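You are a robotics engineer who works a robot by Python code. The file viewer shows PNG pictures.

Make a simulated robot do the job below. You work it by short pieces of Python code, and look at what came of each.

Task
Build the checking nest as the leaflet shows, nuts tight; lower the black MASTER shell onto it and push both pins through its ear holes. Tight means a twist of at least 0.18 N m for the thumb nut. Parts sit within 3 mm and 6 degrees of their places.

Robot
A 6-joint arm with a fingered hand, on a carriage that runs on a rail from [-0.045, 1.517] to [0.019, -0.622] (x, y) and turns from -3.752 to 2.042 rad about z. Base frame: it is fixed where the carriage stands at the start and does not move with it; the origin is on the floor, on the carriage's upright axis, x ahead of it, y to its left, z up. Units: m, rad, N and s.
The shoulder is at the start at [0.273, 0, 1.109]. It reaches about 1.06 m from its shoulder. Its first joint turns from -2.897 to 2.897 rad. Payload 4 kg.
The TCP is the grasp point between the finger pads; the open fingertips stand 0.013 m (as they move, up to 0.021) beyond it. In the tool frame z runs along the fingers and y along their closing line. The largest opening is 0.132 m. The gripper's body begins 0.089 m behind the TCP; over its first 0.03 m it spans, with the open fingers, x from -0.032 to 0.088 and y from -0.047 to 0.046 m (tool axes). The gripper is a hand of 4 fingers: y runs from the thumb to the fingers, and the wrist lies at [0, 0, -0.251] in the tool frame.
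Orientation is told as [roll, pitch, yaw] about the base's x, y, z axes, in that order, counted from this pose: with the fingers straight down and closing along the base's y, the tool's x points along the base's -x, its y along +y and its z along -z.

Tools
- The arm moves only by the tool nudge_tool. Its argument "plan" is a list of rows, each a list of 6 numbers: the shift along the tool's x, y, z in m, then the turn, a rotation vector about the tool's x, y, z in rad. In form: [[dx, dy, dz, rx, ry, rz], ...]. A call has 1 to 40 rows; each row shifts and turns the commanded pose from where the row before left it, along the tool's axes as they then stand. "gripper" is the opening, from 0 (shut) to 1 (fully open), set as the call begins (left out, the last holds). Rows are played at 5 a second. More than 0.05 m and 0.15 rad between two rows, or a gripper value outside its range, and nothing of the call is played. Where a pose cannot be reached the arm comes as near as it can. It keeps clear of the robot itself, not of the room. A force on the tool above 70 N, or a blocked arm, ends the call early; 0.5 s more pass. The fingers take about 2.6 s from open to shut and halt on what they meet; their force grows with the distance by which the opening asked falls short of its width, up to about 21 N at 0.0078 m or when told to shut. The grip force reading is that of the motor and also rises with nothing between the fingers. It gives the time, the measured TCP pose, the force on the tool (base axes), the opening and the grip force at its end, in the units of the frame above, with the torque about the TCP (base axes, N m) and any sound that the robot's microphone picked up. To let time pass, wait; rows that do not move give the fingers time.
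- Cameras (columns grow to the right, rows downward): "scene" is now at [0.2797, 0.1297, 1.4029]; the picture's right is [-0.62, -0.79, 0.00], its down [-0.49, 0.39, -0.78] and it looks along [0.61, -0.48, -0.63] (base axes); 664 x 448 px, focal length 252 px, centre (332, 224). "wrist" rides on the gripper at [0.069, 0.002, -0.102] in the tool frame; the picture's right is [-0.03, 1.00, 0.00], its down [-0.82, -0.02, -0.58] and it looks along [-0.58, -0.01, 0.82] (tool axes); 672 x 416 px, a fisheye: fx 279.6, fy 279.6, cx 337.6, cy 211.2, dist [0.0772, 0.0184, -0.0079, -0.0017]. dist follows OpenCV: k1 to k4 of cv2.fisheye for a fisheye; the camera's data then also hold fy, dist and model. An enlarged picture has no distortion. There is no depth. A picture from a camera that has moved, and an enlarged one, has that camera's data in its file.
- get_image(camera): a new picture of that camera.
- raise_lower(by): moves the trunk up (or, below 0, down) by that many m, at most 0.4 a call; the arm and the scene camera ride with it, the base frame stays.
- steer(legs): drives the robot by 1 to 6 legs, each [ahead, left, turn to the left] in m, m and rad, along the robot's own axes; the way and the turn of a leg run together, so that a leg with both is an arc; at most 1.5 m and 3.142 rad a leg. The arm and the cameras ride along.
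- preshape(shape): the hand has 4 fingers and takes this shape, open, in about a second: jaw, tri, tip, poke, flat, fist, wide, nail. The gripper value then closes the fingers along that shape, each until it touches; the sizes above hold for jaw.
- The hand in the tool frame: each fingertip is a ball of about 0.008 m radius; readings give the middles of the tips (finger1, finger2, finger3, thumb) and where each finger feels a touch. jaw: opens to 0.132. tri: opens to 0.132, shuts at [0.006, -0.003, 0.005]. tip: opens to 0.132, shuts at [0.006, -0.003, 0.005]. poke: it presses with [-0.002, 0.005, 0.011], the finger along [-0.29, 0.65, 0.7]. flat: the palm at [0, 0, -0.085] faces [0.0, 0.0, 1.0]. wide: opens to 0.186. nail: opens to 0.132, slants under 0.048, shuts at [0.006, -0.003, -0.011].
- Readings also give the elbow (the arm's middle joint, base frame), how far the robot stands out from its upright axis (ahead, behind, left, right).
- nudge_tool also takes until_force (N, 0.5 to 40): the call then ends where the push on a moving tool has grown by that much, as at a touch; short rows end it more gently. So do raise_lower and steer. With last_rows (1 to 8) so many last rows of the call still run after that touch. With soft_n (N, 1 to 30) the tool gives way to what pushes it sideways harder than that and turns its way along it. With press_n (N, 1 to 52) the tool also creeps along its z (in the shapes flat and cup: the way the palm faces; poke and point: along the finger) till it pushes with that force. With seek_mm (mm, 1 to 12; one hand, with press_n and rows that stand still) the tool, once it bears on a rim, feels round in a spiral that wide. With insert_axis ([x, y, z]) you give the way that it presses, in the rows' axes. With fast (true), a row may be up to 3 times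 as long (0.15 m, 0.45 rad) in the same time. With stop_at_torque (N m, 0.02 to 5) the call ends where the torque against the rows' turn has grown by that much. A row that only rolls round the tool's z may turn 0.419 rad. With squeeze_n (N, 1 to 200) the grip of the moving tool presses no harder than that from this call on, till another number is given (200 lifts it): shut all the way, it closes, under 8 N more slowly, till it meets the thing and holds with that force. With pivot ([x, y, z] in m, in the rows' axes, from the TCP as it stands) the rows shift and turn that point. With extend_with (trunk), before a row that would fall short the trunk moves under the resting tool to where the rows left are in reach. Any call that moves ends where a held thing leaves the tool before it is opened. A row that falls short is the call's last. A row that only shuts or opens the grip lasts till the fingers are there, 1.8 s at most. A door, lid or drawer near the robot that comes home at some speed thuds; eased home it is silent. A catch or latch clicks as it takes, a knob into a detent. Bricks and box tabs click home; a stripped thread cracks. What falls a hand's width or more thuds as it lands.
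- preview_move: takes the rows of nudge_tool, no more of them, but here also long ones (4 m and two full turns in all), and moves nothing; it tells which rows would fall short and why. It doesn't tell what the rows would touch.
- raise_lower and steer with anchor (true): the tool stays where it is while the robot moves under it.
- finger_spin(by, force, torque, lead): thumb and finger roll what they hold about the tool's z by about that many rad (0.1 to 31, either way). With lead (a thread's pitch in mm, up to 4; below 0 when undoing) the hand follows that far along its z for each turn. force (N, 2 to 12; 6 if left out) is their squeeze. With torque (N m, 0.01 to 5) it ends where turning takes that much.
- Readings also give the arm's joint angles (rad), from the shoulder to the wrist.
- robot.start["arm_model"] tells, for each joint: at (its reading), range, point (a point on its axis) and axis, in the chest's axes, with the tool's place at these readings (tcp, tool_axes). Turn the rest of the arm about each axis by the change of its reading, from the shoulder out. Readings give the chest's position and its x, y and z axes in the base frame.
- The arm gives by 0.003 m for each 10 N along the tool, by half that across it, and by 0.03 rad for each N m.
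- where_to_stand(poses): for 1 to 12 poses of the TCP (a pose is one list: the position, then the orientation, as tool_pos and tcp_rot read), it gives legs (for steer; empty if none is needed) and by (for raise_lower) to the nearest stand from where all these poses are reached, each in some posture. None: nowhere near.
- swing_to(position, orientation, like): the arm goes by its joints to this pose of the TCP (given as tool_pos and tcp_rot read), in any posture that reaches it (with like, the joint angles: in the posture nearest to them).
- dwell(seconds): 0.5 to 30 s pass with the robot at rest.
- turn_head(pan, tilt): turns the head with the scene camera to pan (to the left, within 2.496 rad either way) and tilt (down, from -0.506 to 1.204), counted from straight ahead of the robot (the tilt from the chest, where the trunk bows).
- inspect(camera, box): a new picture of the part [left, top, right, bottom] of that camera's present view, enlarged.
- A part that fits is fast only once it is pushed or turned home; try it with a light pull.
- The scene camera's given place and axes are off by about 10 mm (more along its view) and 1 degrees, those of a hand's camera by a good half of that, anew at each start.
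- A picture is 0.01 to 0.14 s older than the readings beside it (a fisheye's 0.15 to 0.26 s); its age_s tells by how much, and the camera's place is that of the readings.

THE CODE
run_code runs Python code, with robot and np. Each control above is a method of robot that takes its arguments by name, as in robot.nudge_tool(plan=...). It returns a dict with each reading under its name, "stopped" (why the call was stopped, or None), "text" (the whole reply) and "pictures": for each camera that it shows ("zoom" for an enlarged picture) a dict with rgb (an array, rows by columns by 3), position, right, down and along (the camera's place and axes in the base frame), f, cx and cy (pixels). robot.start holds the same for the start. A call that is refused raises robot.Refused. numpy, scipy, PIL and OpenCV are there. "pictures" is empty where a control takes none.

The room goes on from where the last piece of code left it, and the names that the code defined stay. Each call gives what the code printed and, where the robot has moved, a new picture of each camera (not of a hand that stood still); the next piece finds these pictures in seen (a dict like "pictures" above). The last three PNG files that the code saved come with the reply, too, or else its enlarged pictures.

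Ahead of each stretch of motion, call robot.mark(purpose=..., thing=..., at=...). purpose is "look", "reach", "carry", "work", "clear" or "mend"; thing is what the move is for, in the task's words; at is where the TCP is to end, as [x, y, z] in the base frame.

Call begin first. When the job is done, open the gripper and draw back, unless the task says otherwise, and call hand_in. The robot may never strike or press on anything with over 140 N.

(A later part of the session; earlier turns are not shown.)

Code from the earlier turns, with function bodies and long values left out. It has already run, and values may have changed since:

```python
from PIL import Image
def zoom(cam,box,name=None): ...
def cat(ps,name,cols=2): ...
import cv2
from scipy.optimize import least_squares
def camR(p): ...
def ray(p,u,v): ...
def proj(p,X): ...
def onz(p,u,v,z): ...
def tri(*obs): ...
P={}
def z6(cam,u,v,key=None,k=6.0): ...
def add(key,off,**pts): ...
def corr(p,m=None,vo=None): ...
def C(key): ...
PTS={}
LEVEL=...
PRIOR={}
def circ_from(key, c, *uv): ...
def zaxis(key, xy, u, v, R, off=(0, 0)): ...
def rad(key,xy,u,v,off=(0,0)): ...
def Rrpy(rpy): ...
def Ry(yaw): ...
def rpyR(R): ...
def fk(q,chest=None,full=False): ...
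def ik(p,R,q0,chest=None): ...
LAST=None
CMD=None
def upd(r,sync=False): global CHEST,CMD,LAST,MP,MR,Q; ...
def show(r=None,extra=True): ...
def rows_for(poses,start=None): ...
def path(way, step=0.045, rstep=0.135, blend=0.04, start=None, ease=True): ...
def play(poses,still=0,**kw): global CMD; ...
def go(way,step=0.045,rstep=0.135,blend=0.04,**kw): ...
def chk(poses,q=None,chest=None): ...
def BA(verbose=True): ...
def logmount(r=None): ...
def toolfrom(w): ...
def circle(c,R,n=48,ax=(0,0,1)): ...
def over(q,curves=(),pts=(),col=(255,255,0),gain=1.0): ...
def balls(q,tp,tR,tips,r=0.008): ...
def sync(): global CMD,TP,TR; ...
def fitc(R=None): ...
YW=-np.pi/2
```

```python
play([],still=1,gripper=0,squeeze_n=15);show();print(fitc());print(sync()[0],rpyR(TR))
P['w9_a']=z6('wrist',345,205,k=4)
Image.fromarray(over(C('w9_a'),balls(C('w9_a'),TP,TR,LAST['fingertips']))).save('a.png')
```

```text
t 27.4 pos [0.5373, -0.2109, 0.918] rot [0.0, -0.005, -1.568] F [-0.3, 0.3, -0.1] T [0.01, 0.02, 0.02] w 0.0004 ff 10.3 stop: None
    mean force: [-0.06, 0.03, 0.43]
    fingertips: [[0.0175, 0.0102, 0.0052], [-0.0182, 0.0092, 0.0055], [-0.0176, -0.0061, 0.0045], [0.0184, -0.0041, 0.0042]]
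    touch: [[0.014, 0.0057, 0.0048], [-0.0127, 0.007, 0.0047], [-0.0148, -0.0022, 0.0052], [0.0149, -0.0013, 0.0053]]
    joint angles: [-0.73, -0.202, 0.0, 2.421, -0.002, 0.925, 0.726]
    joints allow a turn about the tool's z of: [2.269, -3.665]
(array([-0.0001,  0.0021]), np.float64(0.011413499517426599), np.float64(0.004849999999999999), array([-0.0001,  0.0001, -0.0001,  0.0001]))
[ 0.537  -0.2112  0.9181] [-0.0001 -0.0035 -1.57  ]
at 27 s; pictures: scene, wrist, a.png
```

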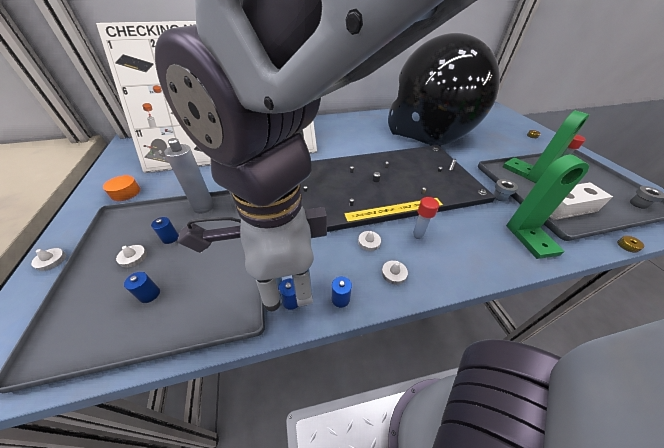

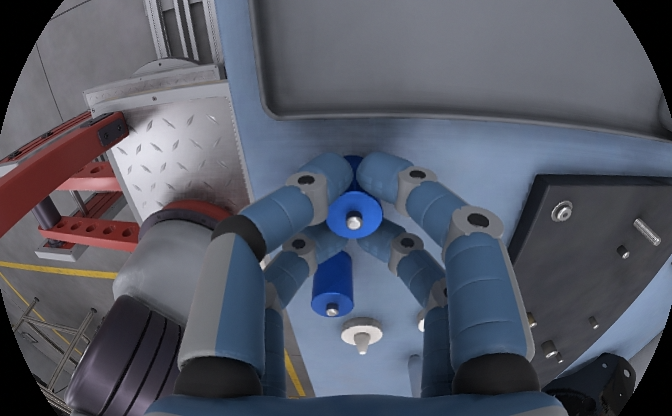

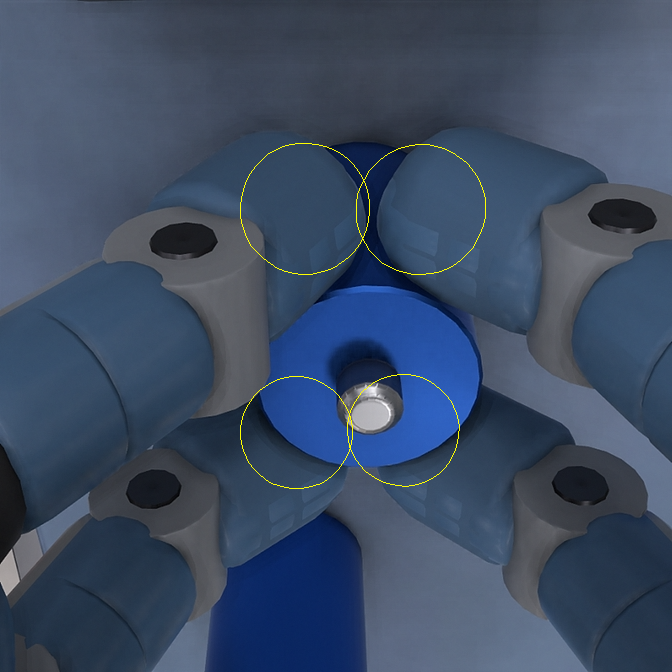

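```python
Xw=onz(C('w9_a'),371,413,PTS['postA'][2]);HT=TR.T@(Xw-TP);print('top peg in tool',HT,Xw)
ZT=PTS['postA'][2]-0.0435;print('table',ZT)
HB=TR.T@(np.array([Xw[0],Xw[1],ZT])-TP);print('bottom in tool',HB)
def tcp_for(X,h,R): return np.array(X)-R@h
tg=PTS['pegBL'];R=Ry(YW);pe=tcp_for(tg+[0,0,0.010],HB,R)
robot.mark(purpose='carry',thing='blue post 1',at=[float(pe[0]),float(pe[1]),float(pe[2]-0.023)])
ps=path([([TP[0],TP[1],0.995],R),([pe[0],pe[1],0.995],R),(pe,R)],blend=0.03);chk(ps)
play(ps);show();print(sync()[0]-pe,rpyR(TR))
P['w10_a']=z6('wrist',345,205,k=4);P['w10_b']=z6('wrist',300,230,k=2)
u,v=proj(corr(dict(robot.get_image(camera='scene')['pictures']['scene'],cam='scene')),tg)[0];P['s10_a']=z6('scene',u,v-5)
cat([over(C('w10_a'),pts=[TP+TR@HT,tg]),over(C('w10_b'),pts=list(PTS.values())),over(C('s10_a'),[circle(TP+TR@HB,0.014)],pts=list(PTS.values()))],'a.png')
```

```text
top peg in tool [ 0.0009  0.0035 -0.0142] [ 0.5406 -0.2102  0.9323]
table 0.888840412300295
bottom in tool [0.0011 0.0035 0.0293]
n 11 worst 0.0 qmin [-0.719  -0.28    1.7671 -0.002   1.0037  0.0212] qmax [-0.0168  0.2427  2.3776  0.0001  1.1761  0.7239]
t 30.2 pos [0.826, -0.3833, 0.9525] rot [-0.003, 0.002, -1.568] F [0.4, 0.1, -1.0] T [-0.03, 0.05, 0.01] w 0.0004 ff 15.4 stop: None
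    fingertips: [[0.0179, 0.0081, 0.0045], [-0.0174, 0.0064, 0.004], [-0.0182, -0.0048, 0.0045], [0.0181, -0.0023, 0.0033]]
    joint angles: [-0.024, 0.25, 0.0, 1.801, 0.003, 1.094, 0.017]
    joints allow a turn about the tool's z of: [2.967, -2.967]
[ 0.0024 -0.0003 -0.0036] [-0.0022  0.0016 -1.5694]
at 30 s; pictures: scene, wrist, a.png
```

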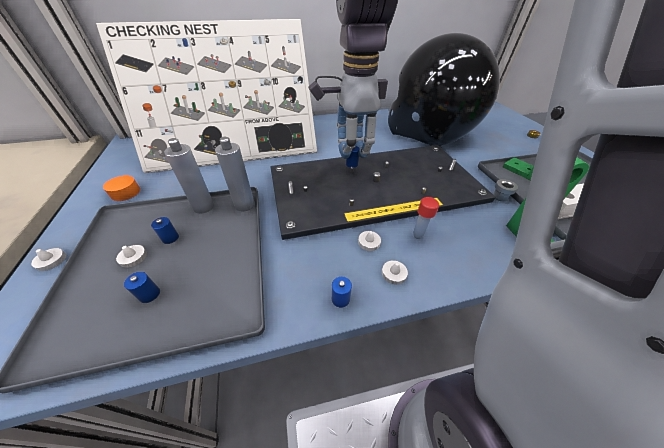

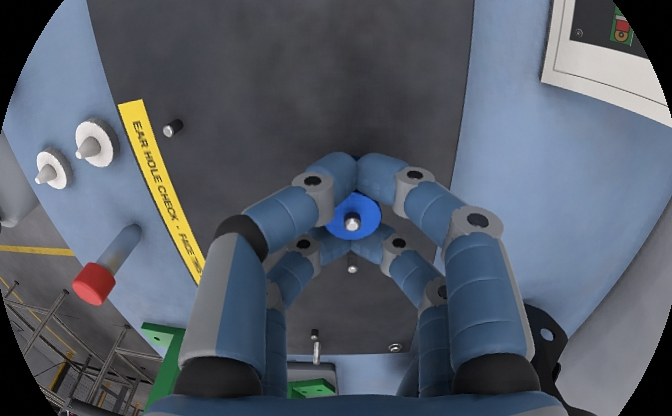

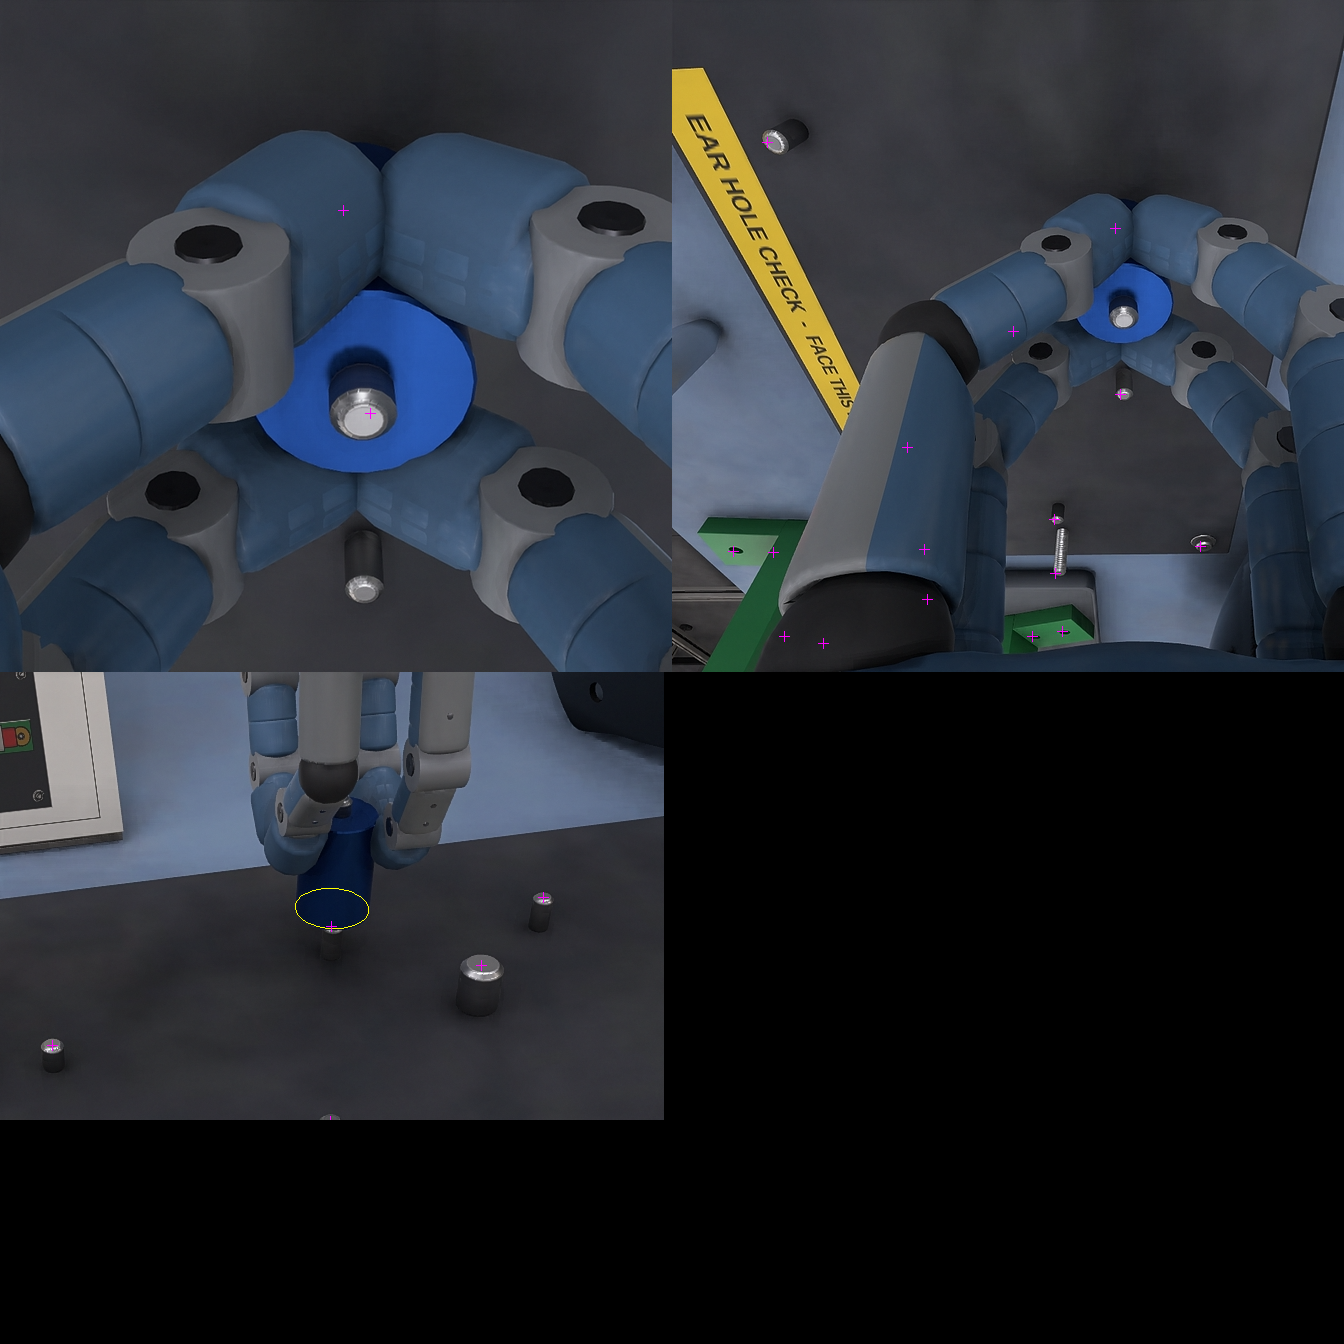

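```python
add('w10_b',(672,0),pegFL=(773,141),dowelR=(1057,519),studR=(1059,572),screwBR=(1203,547),br1s=(736,551),br2s=(1066,632),br2d=(1035,637))
add('w10_a',(0,0),pegBR=(364,592))
add('s10_a',(0,672),center=(483,964),pegBR=(543,897),dowelL=(52,1045))
add('w6_a',(0,0),postA2=(376,372));add('s5_b',(0,0),postA2=(184,226),postB=(494,210))
add('w8_a',(0,0),postB=(294,652))
LEVEL[4].append('postA2')
BA(False)
for n in ['postA','postA2','postB','pegFL','pegBL','pegBR','center','padA']: print(n,PTS[n])
ZT=PTS['postA'][2]-0.0435
t9,R9=toolfrom(P['w9_a']);Xw=onz(C('w9_a'),371,413,PTS['postA'][2]);HT=R9.T@(Xw-t9);HB=R9.T@(np.array([Xw[0],Xw[1],ZT])-t9);print(HT,HB)
def intool(key,u,v,z):
    q=C(key);t,R=toolfrom(P[key]);o,d=ray(q,u,v);o=R.T@(o-t);d=R.T@d;return o+d*(z-o[2])/d[2]
print(intool('w10_a',363,421,HT[2]))
print(TP+TR@HB-PTS['pegBL'])
```

```text
rms 0.8473338678138056 [(1.9, 'w0_a', 'studR'), (2.0, 'w8_a', 'postB'), (2.2, 's5_b', 'postA2'), (2.3, 'w0_a', 'pin1'), (2.4, 's3_b', 'screwBR')]
{'scene': array([ 0.0004, -0.0092, -0.0105,  0.0082,  0.0191,  0.0025]), 'wrist': array([-0.0038, -0.0027, -0.0187, -0.0143, -0.0052, -0.0095])}
postA [ 0.5918 -0.2146  0.9331]
postA2 [ 0.5386 -0.2112  0.9329]
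postB [ 0.5273 -0.2816  0.9334]
pegFL [ 0.7152 -0.3498  0.917 ]
pegBL [ 0.8271 -0.3822  0.9172]
pegBR [ 0.83   -0.4696  0.9172]
center [ 0.7853 -0.4274  0.921 ]
padA [ 0.6245 -0.3592  0.9161]
[ 0.001   0.0033 -0.015 ] [0.0011 0.0033 0.0285]
[-0.0001  0.002  -0.015 ]
[ 0.0014 -0.0006  0.0065]
at 30 s; pictures: none, as the robot has not moved
```

```python
def rel(d): return (CMD[0]+np.array(d),CMD[1])
robot.mark(purpose='work',thing='blue post 1',at=[float(TP[0]-.0013),float(TP[1]+.0006),float(TP[2]-0.02)])
p0=TP.copy()
play([rel([-.0013,.0006,-0.003]),rel([-.0013,.0006,-0.008]),rel([-.0013,.0006,-0.012]),rel([-.0013,.0006,-0.016]),rel([-.0013,.0006,-0.020]),rel([-.0013,.0006,-0.023])],until_force=5);show();sync();print(TP-p0,TP+TR@HB-PTS['pegBL'])
P['w11_a']=z6('wrist',345,205,k=4);P['s11_a']=z6('scene',u,v-5)
cat([over(C('w11_a'),pts=[TP+TR@HT]),over(C('s11_a'),[circle(TP+TR@HB,0.014)],pts=list(PTS.values()))],'a.png')
```

```text
t 32.2 pos [0.8239, -0.3847, 0.933] rot [-0.003, 0.002, -1.568] F [2.7, -0.5, -0.4] T [-0.02, -0.02, 0.02] w 0.0004 ff 15.2 stop: stopped in row 6: the force on the tool changed by as much as was asked; the commanded pose now lies on the row's line, as far along as the tool got
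    fingertips: [[0.0179, 0.0081, 0.0045], [-0.0174, 0.0064, 0.004], [-0.0182, -0.0048, 0.0045], [0.0181, -0.0023, 0.0033]]
    joint angles: [-0.024, 0.264, 0.0, 1.838, 0.002, 1.042, 0.019]
    joints allow a turn about the tool's z of: [2.967, -2.967]
    stopped in row 6: the force on the tool changed by as much as was asked; the commanded pose now lies on the row's line, as far along as the tool got
[-0.0031 -0.0007 -0.0202] [-0.0016 -0.0013 -0.0136]
at 32 s; pictures: scene, wrist, a.png
```

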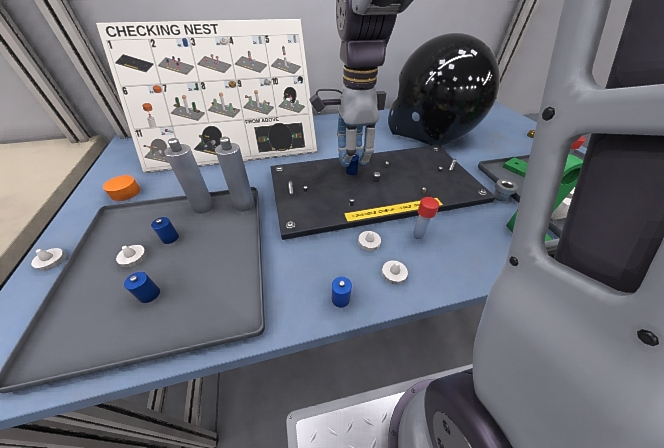

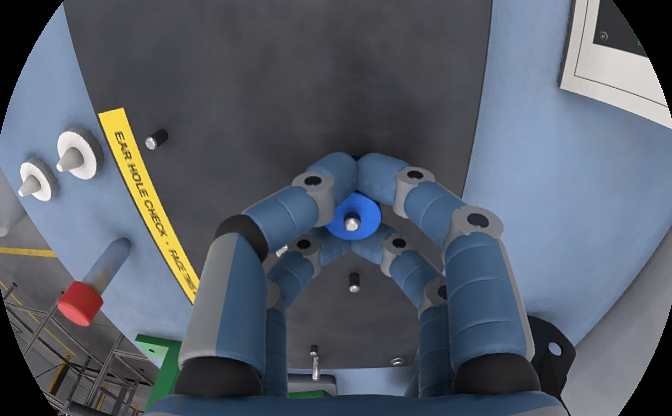

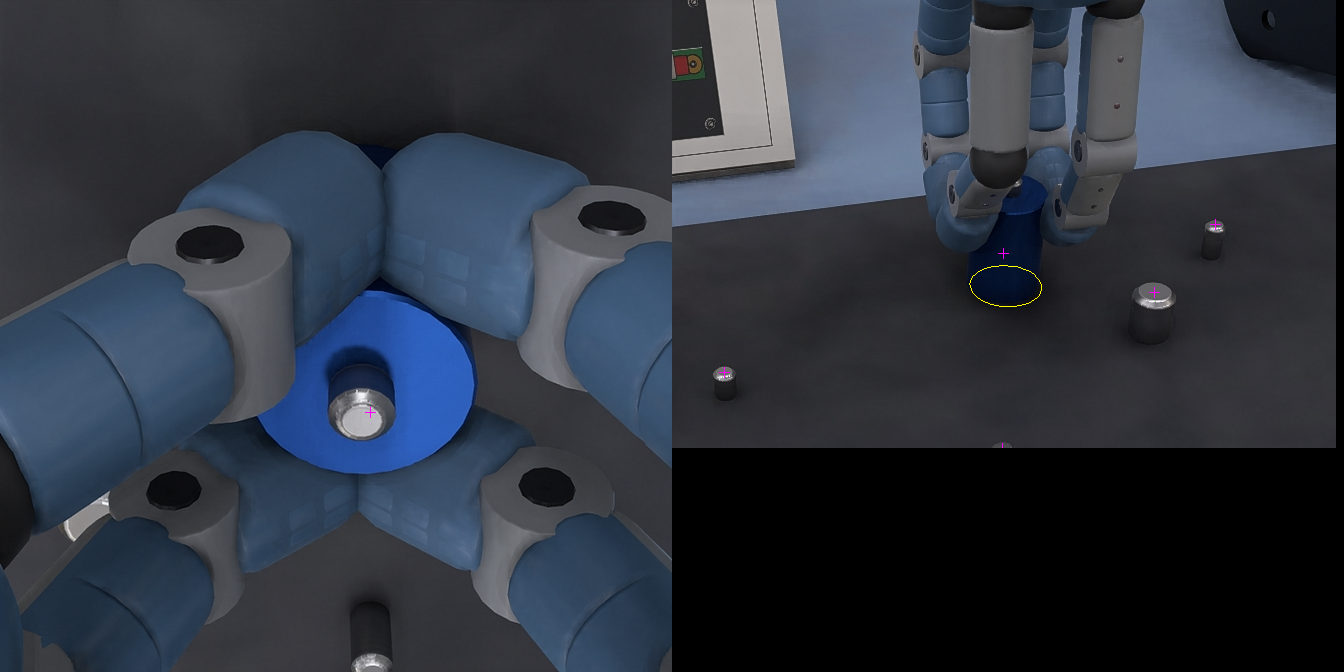

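```python
p0=TP.copy()
play([rel([.0012,.0006,0])],still=4,press_n=12);show();sync();print(TP-p0,TP+TR@HB-PTS['pegBL'])
P['w12_a']=z6('wrist',345,205,k=4)
play([rel([0,0,.002]),rel([0,0,.004])],until_force=3,);show();sync();print(TP-p0,TP+TR@HB-PTS['pegBL'])
P['w13_a']=z6('wrist',345,205,k=4);P['s13_a']=z6('scene',u,v-5)
cat([over(C('w12_a')),over(C('w13_a')),over(C('s13_a'),[circle(TP+TR@HB,0.014)],pts=list(PTS.values()),gain=1.6)],'a.png')
```

```text
t 33.4 pos [0.8236, -0.3834, 0.9306] rot [0.001, 0.0, -1.568] F [0.6, -5.1, 10.7] T [-0.07, -0.02, 0.06] w 0.0004 ff 14.6 stop: None
    mean force: [0.77, -3.3, 9.45]
    fingertips: [[0.0179, 0.0081, 0.0045], [-0.0174, 0.0064, 0.004], [-0.0182, -0.0048, 0.0045], [0.0181, -0.0023, 0.0033]]
    joint angles: [-0.026, 0.265, 0.0, 1.84, 0.0, 1.035, 0.021]
    joints allow a turn about the tool's z of: [2.967, -2.967]
[ 0.0015  0.0001 -0.0011] [-0.0001 -0.0013 -0.0147]
t 34.4 pos [0.8237, -0.3836, 0.9311] rot [0.001, 0.0, -1.568] F [0.2, -1.0, 0.8] T [-0.02, -0.04, 0.02] w 0.0004 ff 14.9 stop: stopped in row 2: the force on the tool changed by as much as was asked; the commanded pose now lies on the row's line, as far along as the tool got
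    fingertips: [[0.0179, 0.0081, 0.0045], [-0.0174, 0.0064, 0.004], [-0.0182, -0.0048, 0.0045], [0.0181, -0.0023, 0.0033]]
    joint angles: [-0.026, 0.265, 0.0, 1.838, 0.0, 1.037, 0.021]
    joints allow a turn about the tool's z of: [2.967, -2.967]
    stopped in row 2: the force on the tool changed by as much as was asked; the commanded pose now lies on the row's line, as far along as the tool got
[ 0.0021  0.0003 -0.0004] [ 0.0005 -0.0011 -0.0141]
at 34 s; pictures: scene, wrist, a.png
```

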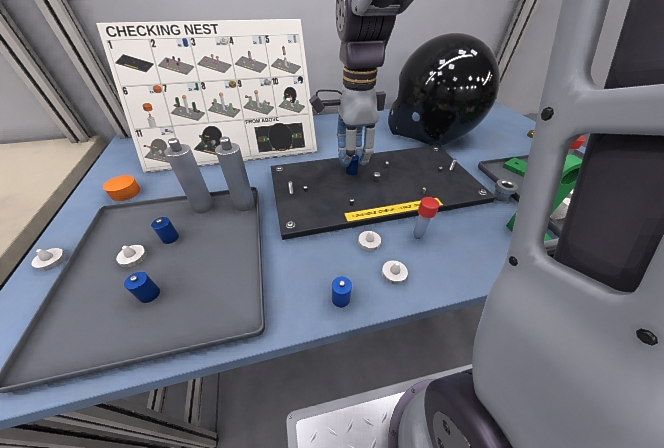

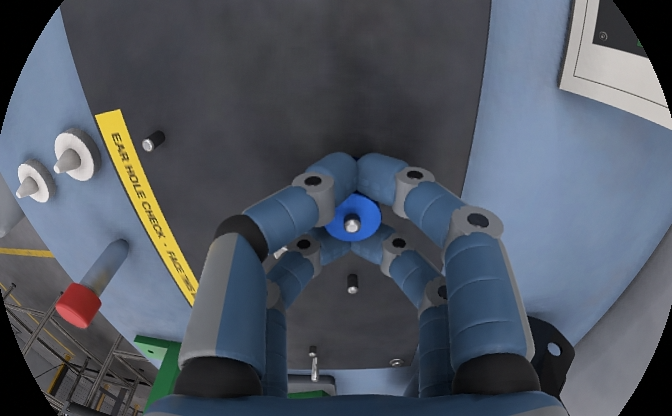

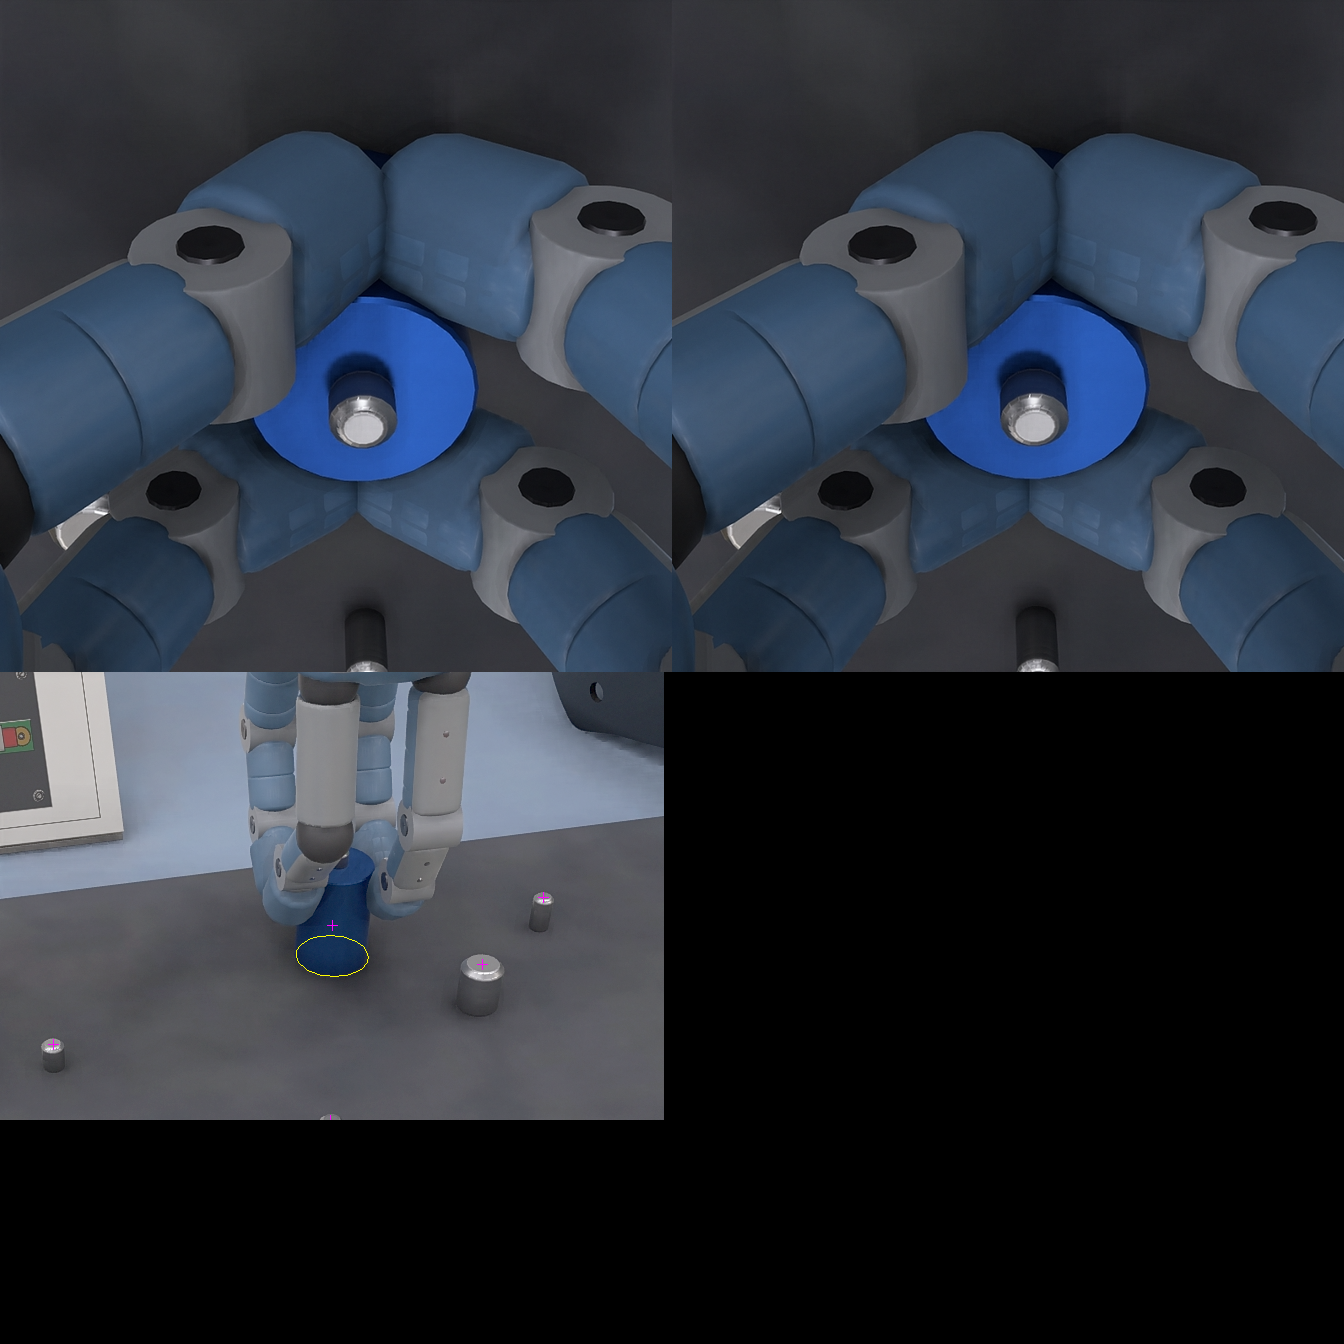

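```python
p0=TP.copy()
play([rel([0,0,.0015]),rel([0,0,.003])],still=2);show();sync();print(TP-p0,TP+TR@HB-PTS['pegBL'])
P['w13_a']=z6('wrist',345,205,k=4);P['s13_a']=z6('scene',u,v-5)
cat([over(C('w13_a')),over(C('s13_a'),[circle(TP+TR@HB,0.014)],pts=list(PTS.values()),gain=1.6)],'a.png')
```

```text
t 35.5 pos [0.8236, -0.3842, 0.935] rot [0.001, -0.002, -1.57] F [2.2, -2.5, -0.8] T [-0.07, -0.01, -0.01] w 0.0004 ff 14.9 stop: None
    mean force: [1.13, -2.38, -1.21]
    fingertips: [[0.0179, 0.0081, 0.0045], [-0.0174, 0.0064, 0.004], [-0.0182, -0.0048, 0.0045], [0.0181, -0.0023, 0.0033]]
    joint angles: [-0.028, 0.26, 0.0, 1.836, -0.002, 1.042, 0.024]
    joints allow a turn about the tool's z of: [2.967, -2.967]
[-0.0011 -0.0004  0.0026] [-0.0006 -0.0015 -0.0115]
at 36 s; pictures: scene, wrist, a.png
```

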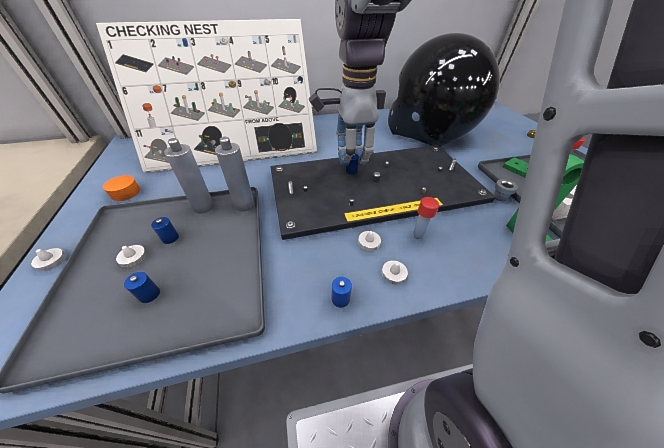

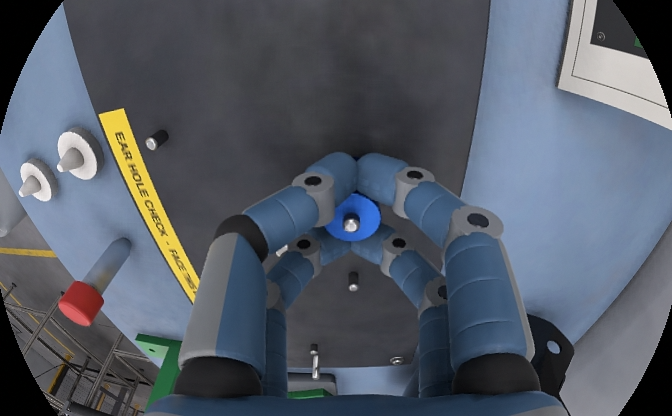

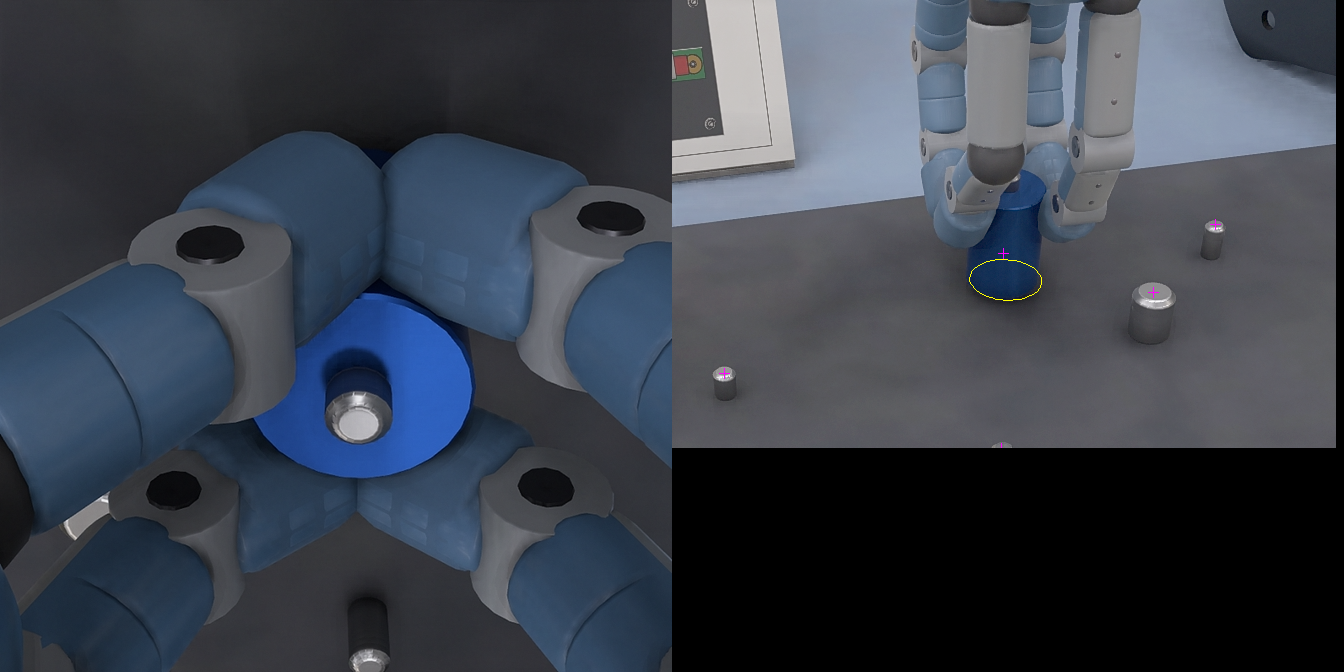

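```python
p0=TP.copy()
play([rel([.0005,-.0003,-0.002])],still=7,press_n=30);show();sync();print(TP-p0,TP+TR@HB-PTS['pegBL'])
P['w12_a']=z6('wrist',345,205,k=4);P['s12_a']=z6('scene',u,v-5)
cat([over(C('w12_a')),over(C('s12_a'),[circle(TP+TR@HB,0.014)],pts=list(PTS.values()),gain=1.6)],'a.png')
```

```text
t 37.6 pos [0.825, -0.3838, 0.9084] rot [-0.001, 0.0, -1.568] F [4.1, -2.2, 9.8] T [-0.06, -0.08, 0.05] w 0.0004 ff 14.9 stop: None
    mean force: [1.55, -2.99, 11.64]
    fingertips: [[0.0179, 0.0081, 0.0045], [-0.0174, 0.0064, 0.004], [-0.0182, -0.0048, 0.0045], [0.0187, -0.002, 0.0029]]
    joint angles: [-0.026, 0.293, 0.0, 1.866, -0.002, 0.983, 0.021]
    joints allow a turn about the tool's z of: [2.967, -2.967]
[ 0.0016  0.0006 -0.0257] [ 0.001  -0.0009 -0.0372]
at 38 s; pictures: scene, wrist, a.png
```

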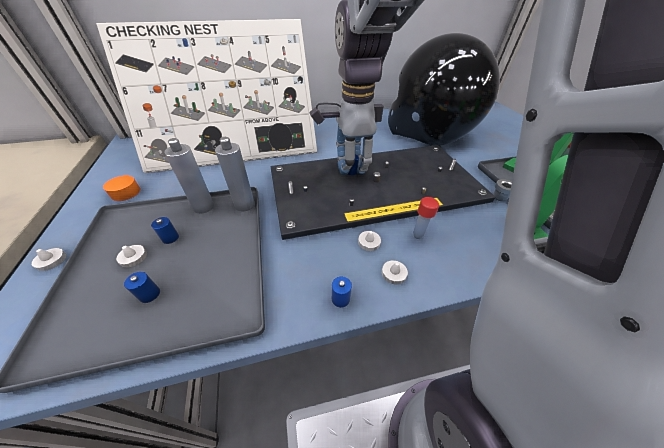

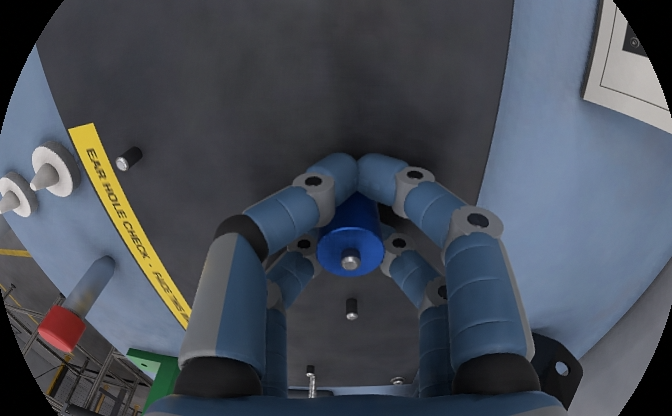

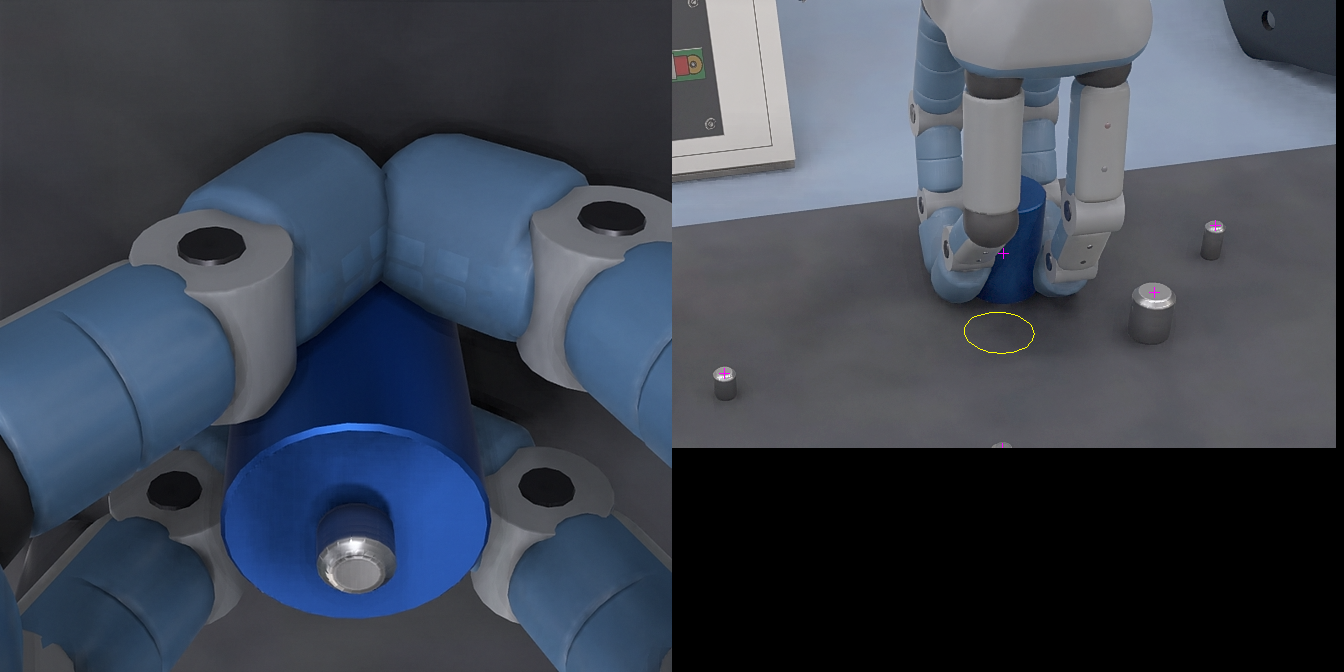

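```python
def zon(key,xy,u,v):
    o,d=ray(C(key),u,v);t=(np.array(xy[:2])-o[:2])@d[:2]/(d[:2]@d[:2]);X=o+t*d;return X
print(zon('w12_a',PTS['pegBL'],356,576),PTS['pegBL'])
o=(664,448)
print('plate top',zaxis('s1_d',PTS['center'],1193,593,0.008,o),zaxis('s1_d',PTS['pegFL'],1071,724,0.004,o),zaxis('s10_a',PTS['center'],478,1016,0.008,(0,672)))
print('post foot',zaxis('s12_a',PTS['pegBL'],1008,303,0.014,(672,0)))
o=(0,448);print('postB top/bottom',zaxis('s5_b',PTS['postB'],492,277,0.014),zaxis('s5_b',PTS['postB'],490,359,0.014),PTS['postB'][2])
print(TP)
im=P['s12_a']['rgb'][150:350,230:530];Image.fromarray(np.clip(255*(cv2.resize(im,None,fx=3,fy=3,interpolation=cv2.INTER_CUBIC)/255.)**0.55,0,255).astype(np.uint8)).save('a.png')
```

```text
[ 0.8255 -0.3823  0.9503] [ 0.8271 -0.3822  0.9172]
plate top 0.9047095534265971 0.90484606936157 0.903796976242035
post foot 0.9045119099253704
postB top/bottom 0.9281625704068599 0.8889652724035504 0.9333888652667556
[ 0.8248 -0.3842  0.9084]
at 38 s; pictures: a.png
```

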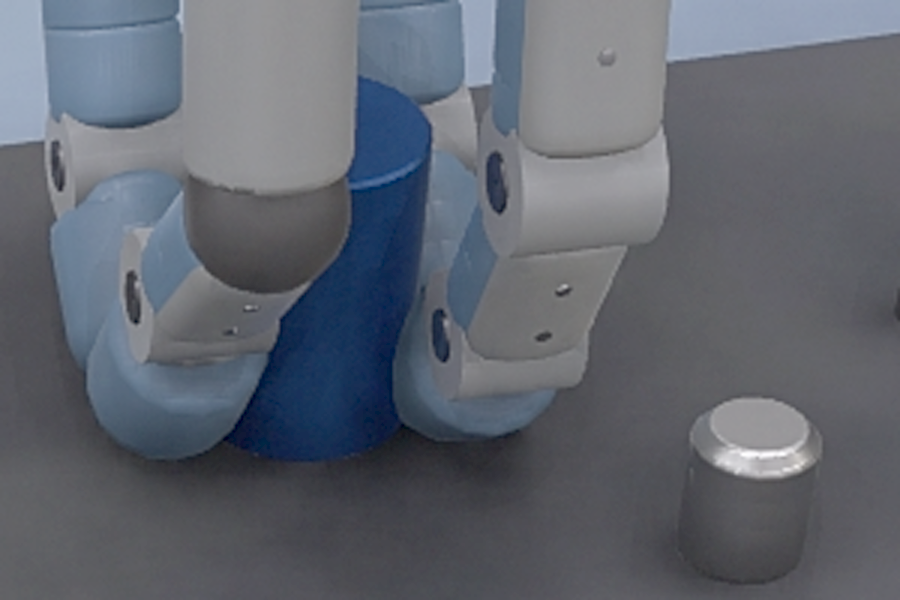

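```python
T=np.array(LAST['fingertips'])
for i,(uu,vv) in [(3,(287.3,302.3)),(2,(385,296.5))]:
    c=TP+TR@T[i];o,d=ray(C('s12_a'),uu,vv)
    s=least_squares(lambda z:np.linalg.norm(np.cross(np.array([c[0],c[1],z[0]])-o,d))-0.009,[0.93]);print(c,s.x)
def scene_at(X,key=None,k=6):
    q=corr(dict(robot.get_image(camera='scene')['pictures']['scene'],cam='scene'));u,v=proj(q,X)[0];return corr(z6('scene',u,v,key,k))
def wrist_at(X,key=None,k=4):
    q=corr(dict(robot.get_image(camera='wrist')['pictures']['wrist'],cam='wrist'));u,v=proj(q,X)[0];return corr(z6('wrist',u,v,key,k))
from scipy.ndimage import distance_transform_edt as edt, map_coordinates
def hullpts(q,X,n=120):
    uv=proj(q,X).astype(np.float32);h=cv2.convexHull(uv)[:,0,:].astype(float);h=np.vstack([h,h[:1]])
    i0=np.argmin(h[:-1,1]);h=np.vstack([h[i0:-1],h[:i0+1]])
    s=np.concatenate([[0],np.cumsum(np.linalg.norm(np.diff(h,axis=0),axis=1))]);t=np.linspace(0,s[-1],n,endpoint=False)
    return np.stack([np.interp(t,s,h[:,0]),np.interp(t,s,h[:,1])],1)
def maskof(q,kind):
    im=cv2.GaussianBlur(q['rgb'],(3,3),0).astype(float);r,g,b=im[...,0],im[...,1],im[...,2]
    m={'blue':(b>2.6*r+12)&(b>1.55*g),'white':(r>0.93*b)&(r>95),'orange':(r>1.9*b+20)&(r>1.4*g),'red':(r>2*g)&(r>70),'brass':(r>1.8*b+8)&(g>1.4*b),'green':(g>1.6*r)&(g>1.3*b)}[kind]
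    m=cv2.morphologyEx(m.astype(np.uint8),cv2.MORPH_CLOSE,np.ones((5,5),np.uint8))
    cs,_=cv2.findContours(m,cv2.RETR_EXTERNAL,cv2.CHAIN_APPROX_NONE);o=np.zeros_like(m)
    for c in cs:
        if cv2.contourArea(c)>200: cv2.drawContours(o,[c],-1,1,-1)
    return o>0
def fitsil(q,kind,xy,rings):
    m=maskof(q,kind);sd=edt(~m)-edt(m)
    def model(x): return np.vstack([circle([x[0],x[1],z],R,72) for z,R in rings])
    def f(x):
        h=hullpts(q,model(x));return map_coordinates(sd,[h[:,1]-.5,h[:,0]-.5],order=1,mode='nearest')
    s=least_squares(f,np.array(xy[:2]),loss='soft_l1',f_scale=4,diff_step=None,x_scale=.001,jac='3-point')
    s=least_squares(f,s.x,loss='cauchy',f_scale=2,x_scale=.001,jac='3-point')
    return s.x,float(np.mean(abs(s.fun)<4)),[circle([s.x[0],s.x[1],z],R) for z,R in rings]
for k,n in [('w3_a','postA'),('w6_a','postA2'),('s5_b','postB')]:
    x,g,_=fitsil(C(k),'blue',PTS[n]+0.002,[(0.889,0.014),(0.928,0.014)]);print(k,x-PTS[n][:2],g)
```

```text
[ 0.8228 -0.3655  0.9055] [0.911]
[ 0.82   -0.4025  0.9039] [0.9106]
w3_a [-0.  0.] 0.65
w6_a [-0.0004  0.0004] 0.2833333333333333
s5_b [-0.0004  0.0003] 0.6666666666666666
at 38 s; pictures: none, as the robot has not moved
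```

```python
PRIOR['pegBL']=(np.array([0.827,-0.382,0.9110]),np.array([1,1,0.0001]))
BA(False)
ZT=PTS['postB'][2]-0.0443;ZP=ZT+0.0155;ZTR=PTS['postD'][2]-0.0443;print('table',ZT,'plate',ZP,'tray',ZTR,PTS['pegBL'],PTS['postB'])
G=lambda w:float(w/0.132)
def L(p): return [round(float(x),4) for x in p]
def travel(pe,Re,zs,still=0,step=0.045,**kw):
    # up, across and down in one flowing path
    p,R=CMD;way=[]
    if zs-p[2]>0.004: way.append(([p[0],p[1],zs],R))
    if zs-pe[2]>0.004: way.append(([pe[0],pe[1],zs],Re))
    way.append((pe,Re));ps=[(p.copy(),R.copy())]*still+path(way,step=step,blend=kw.pop('blend',0.03))
    qs=[];q=Q
    for a,b in ps:
        q,e=ik(a,b,q)
        if e>0.002: raise RuntimeError(('out of reach',a,e,q))
    return play(ps,**kw)
POST=lambda z:[(z,0.014),(z+0.039,0.014)]
pB=PTS['postB'].copy();R=Ry(YW)
print(ik(np.array([pB[0],pB[1],ZT+0.029]),R,Q))
robot.mark(purpose='clear',thing='blue post 1',at=L([TP[0],TP[1],0.99]))
play([],still=1,gripper=G(0.046));sync()
robot.mark(purpose='reach',thing='blue post 2',at=L([pB[0],pB[1],ZT+0.029]))
travel(np.array([pB[0],pB[1],ZT+0.07]),R,0.995);show(extra=False);sync();print(TP)
q=wrist_at([pB[0],pB[1],ZT+0.02],'w14_a');x,g,cv=fitsil(q,'blue',pB,POST(ZT));print(x-pB[:2],g)
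q2=scene_at(PTS['pegBL'],'s14_a')
cat([over(q,cv),over(q2,[circle([*PTS['pegBL'][:2],z],r) for z,r in POST(ZP)],gain=1.4)],'a.png')
```

```text
rms 0.8628771419068397 [(2.0, 's0_d', 'screwFL'), (2.1, 's0_c', 'colA'), (2.2, 's5_b', 'postA2'), (2.4, 's3_b', 'screwBR'), (2.4, 'w0_a', 'pin1')]
{'scene': array([ 0.0006, -0.0051, -0.006 ,  0.0078,  0.0193,  0.0026]), 'wrist': array([-0.0038, -0.0059, -0.0136, -0.0141, -0.0053, -0.0094])}
table 0.8830808382341706 plate 0.8985808382341706 tray 0.8876211235012385 [ 0.827  -0.3825  0.911 ] [ 0.5272 -0.2819  0.9274]
(array([-0.5112, -0.3269,  0.    ,  2.5356,  0.0001,  0.9326,  0.5155]), 1.5805876747625778e-07)
t 42.6 pos [0.5239, -0.2805, 0.9482] rot [-0.005, 0.006, -1.568] F [0.3, -0.7, 0.3] T [0.0, 0.01, -0.02] w 0.0465 ff 0.1 stop: None
[ 0.5245 -0.2807  0.9473]
[0.0007 0.0008] 0.3333333333333333
at 43 s; pictures: scene, wrist, a.png
```

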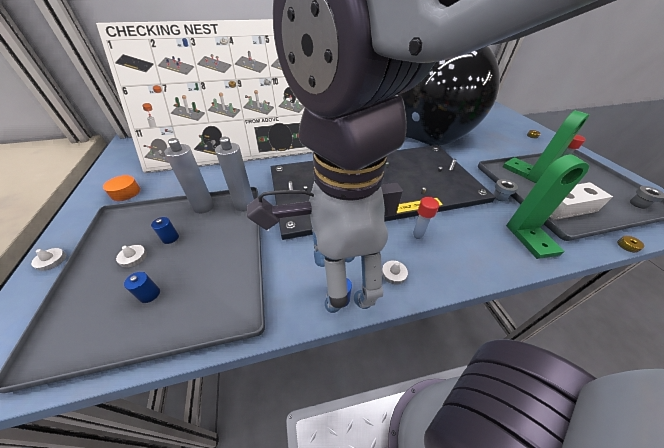

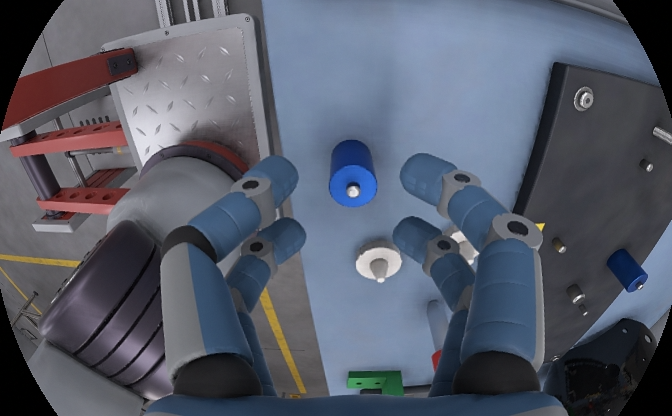

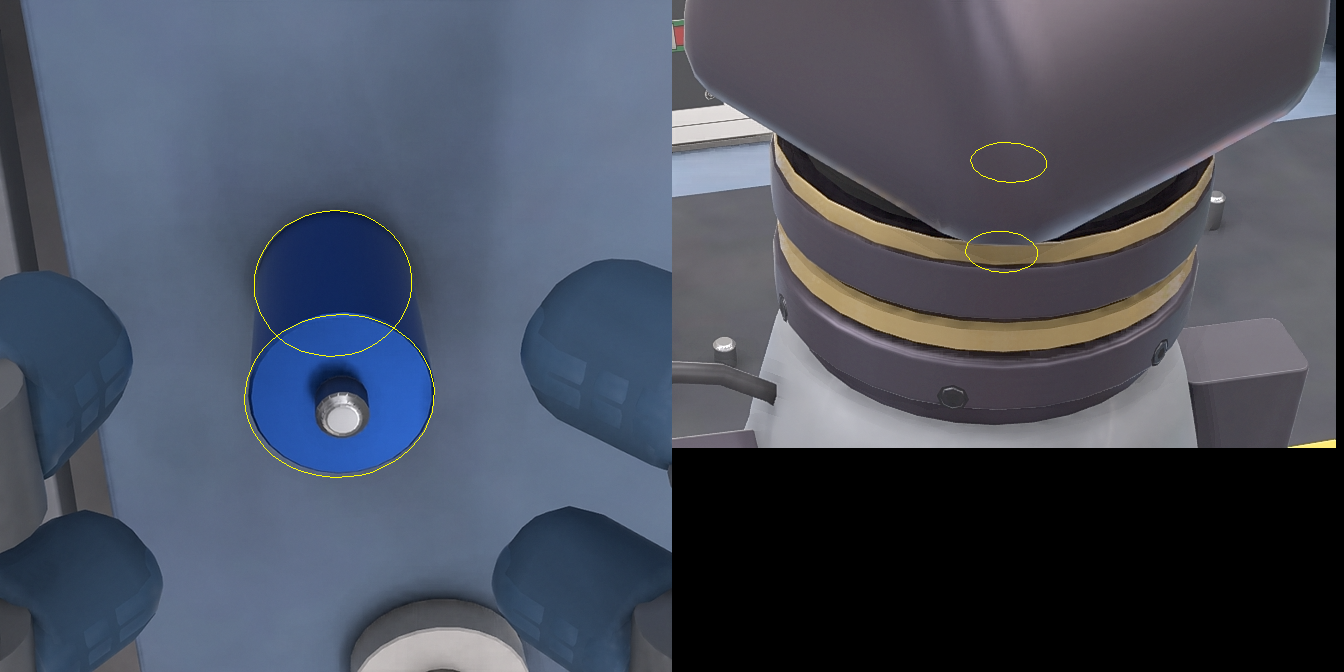

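```python
POST=lambda z:[(z,0.0138),(z+0.0385,0.0138)]
def grip_round(x,z0,rings,kind,dz,R,tag,sq=15,step=0.025):
    # from the pre-grasp: down, check that the thing is still there, close, and find it in the hand
    go([([x[0],x[1],z0+dz],R)],step=step);sync()
    q=wrist_at([x[0],x[1],z0+0.015],tag+'_a');x2,g,cv=fitsil(q,kind,x,rings)
    off=TR.T@(np.array([x2[0],x2[1],TP[2]])-TP);print('before closing: offset in tool',off[:2],'fit',g,'tcp z',TP[2]-z0)
    if g<0.25 or np.linalg.norm(off[:2])>0.005:
        Image.fromarray(over(q,cv)).save('a.png');raise RuntimeError('not between the fingers')
    play([],still=1,gripper=0,squeeze_n=sq);show();sync();print(fitc()[:3])
    return x2
x,g,cv=fitsil(q,'blue',pB,POST(ZT));print(x,g)
x2=grip_round(x,ZT,POST(ZT),'blue',0.030,R,'w15')
q=wrist_at([x2[0],x2[1],ZT+0.03],'w16_a',k=5)
Image.fromarray(over(q,pts=[[x2[0],x2[1],ZT+0.0443]])).save('a.png')
```

```text
[ 0.5283 -0.2808] 0.6333333333333333
before closing: offset in tool [-0.001  -0.0022] fit 0.5916666666666667 tcp z 0.031551330299145364
t 45.9 pos [0.5294, -0.2814, 0.9155] rot [0.004, 0.003, -1.572] F [1.1, -0.3, 1.0] T [0.0, 0.0, 0.01] w 0.0026 ff 10.5 stop: None
    mean force: [-0.13, 0.11, -0.02]
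    fingertips: [[0.0173, 0.0092, 0.0047], [-0.0183, 0.0075, 0.0047], [-0.0173, -0.0079, 0.0052], [0.0186, -0.0103, 0.0055]]
    touch: [[0.0133, 0.0056, 0.0056], [-0.0138, 0.0033, 0.0052], [-0.0132, -0.0052, 0.0051], [0.0128, -0.0061, 0.0051]]
    joint angles: [-0.515, -0.328, 0.0, 2.529, 0.003, 0.935, 0.508]
    joints allow a turn about the tool's z of: [2.443, -3.491]
(array([ 0.0006, -0.0007]), np.float64(0.011926581831238323), np.float64(0.005025))
at 46 s; pictures: scene, wrist, a.png
```

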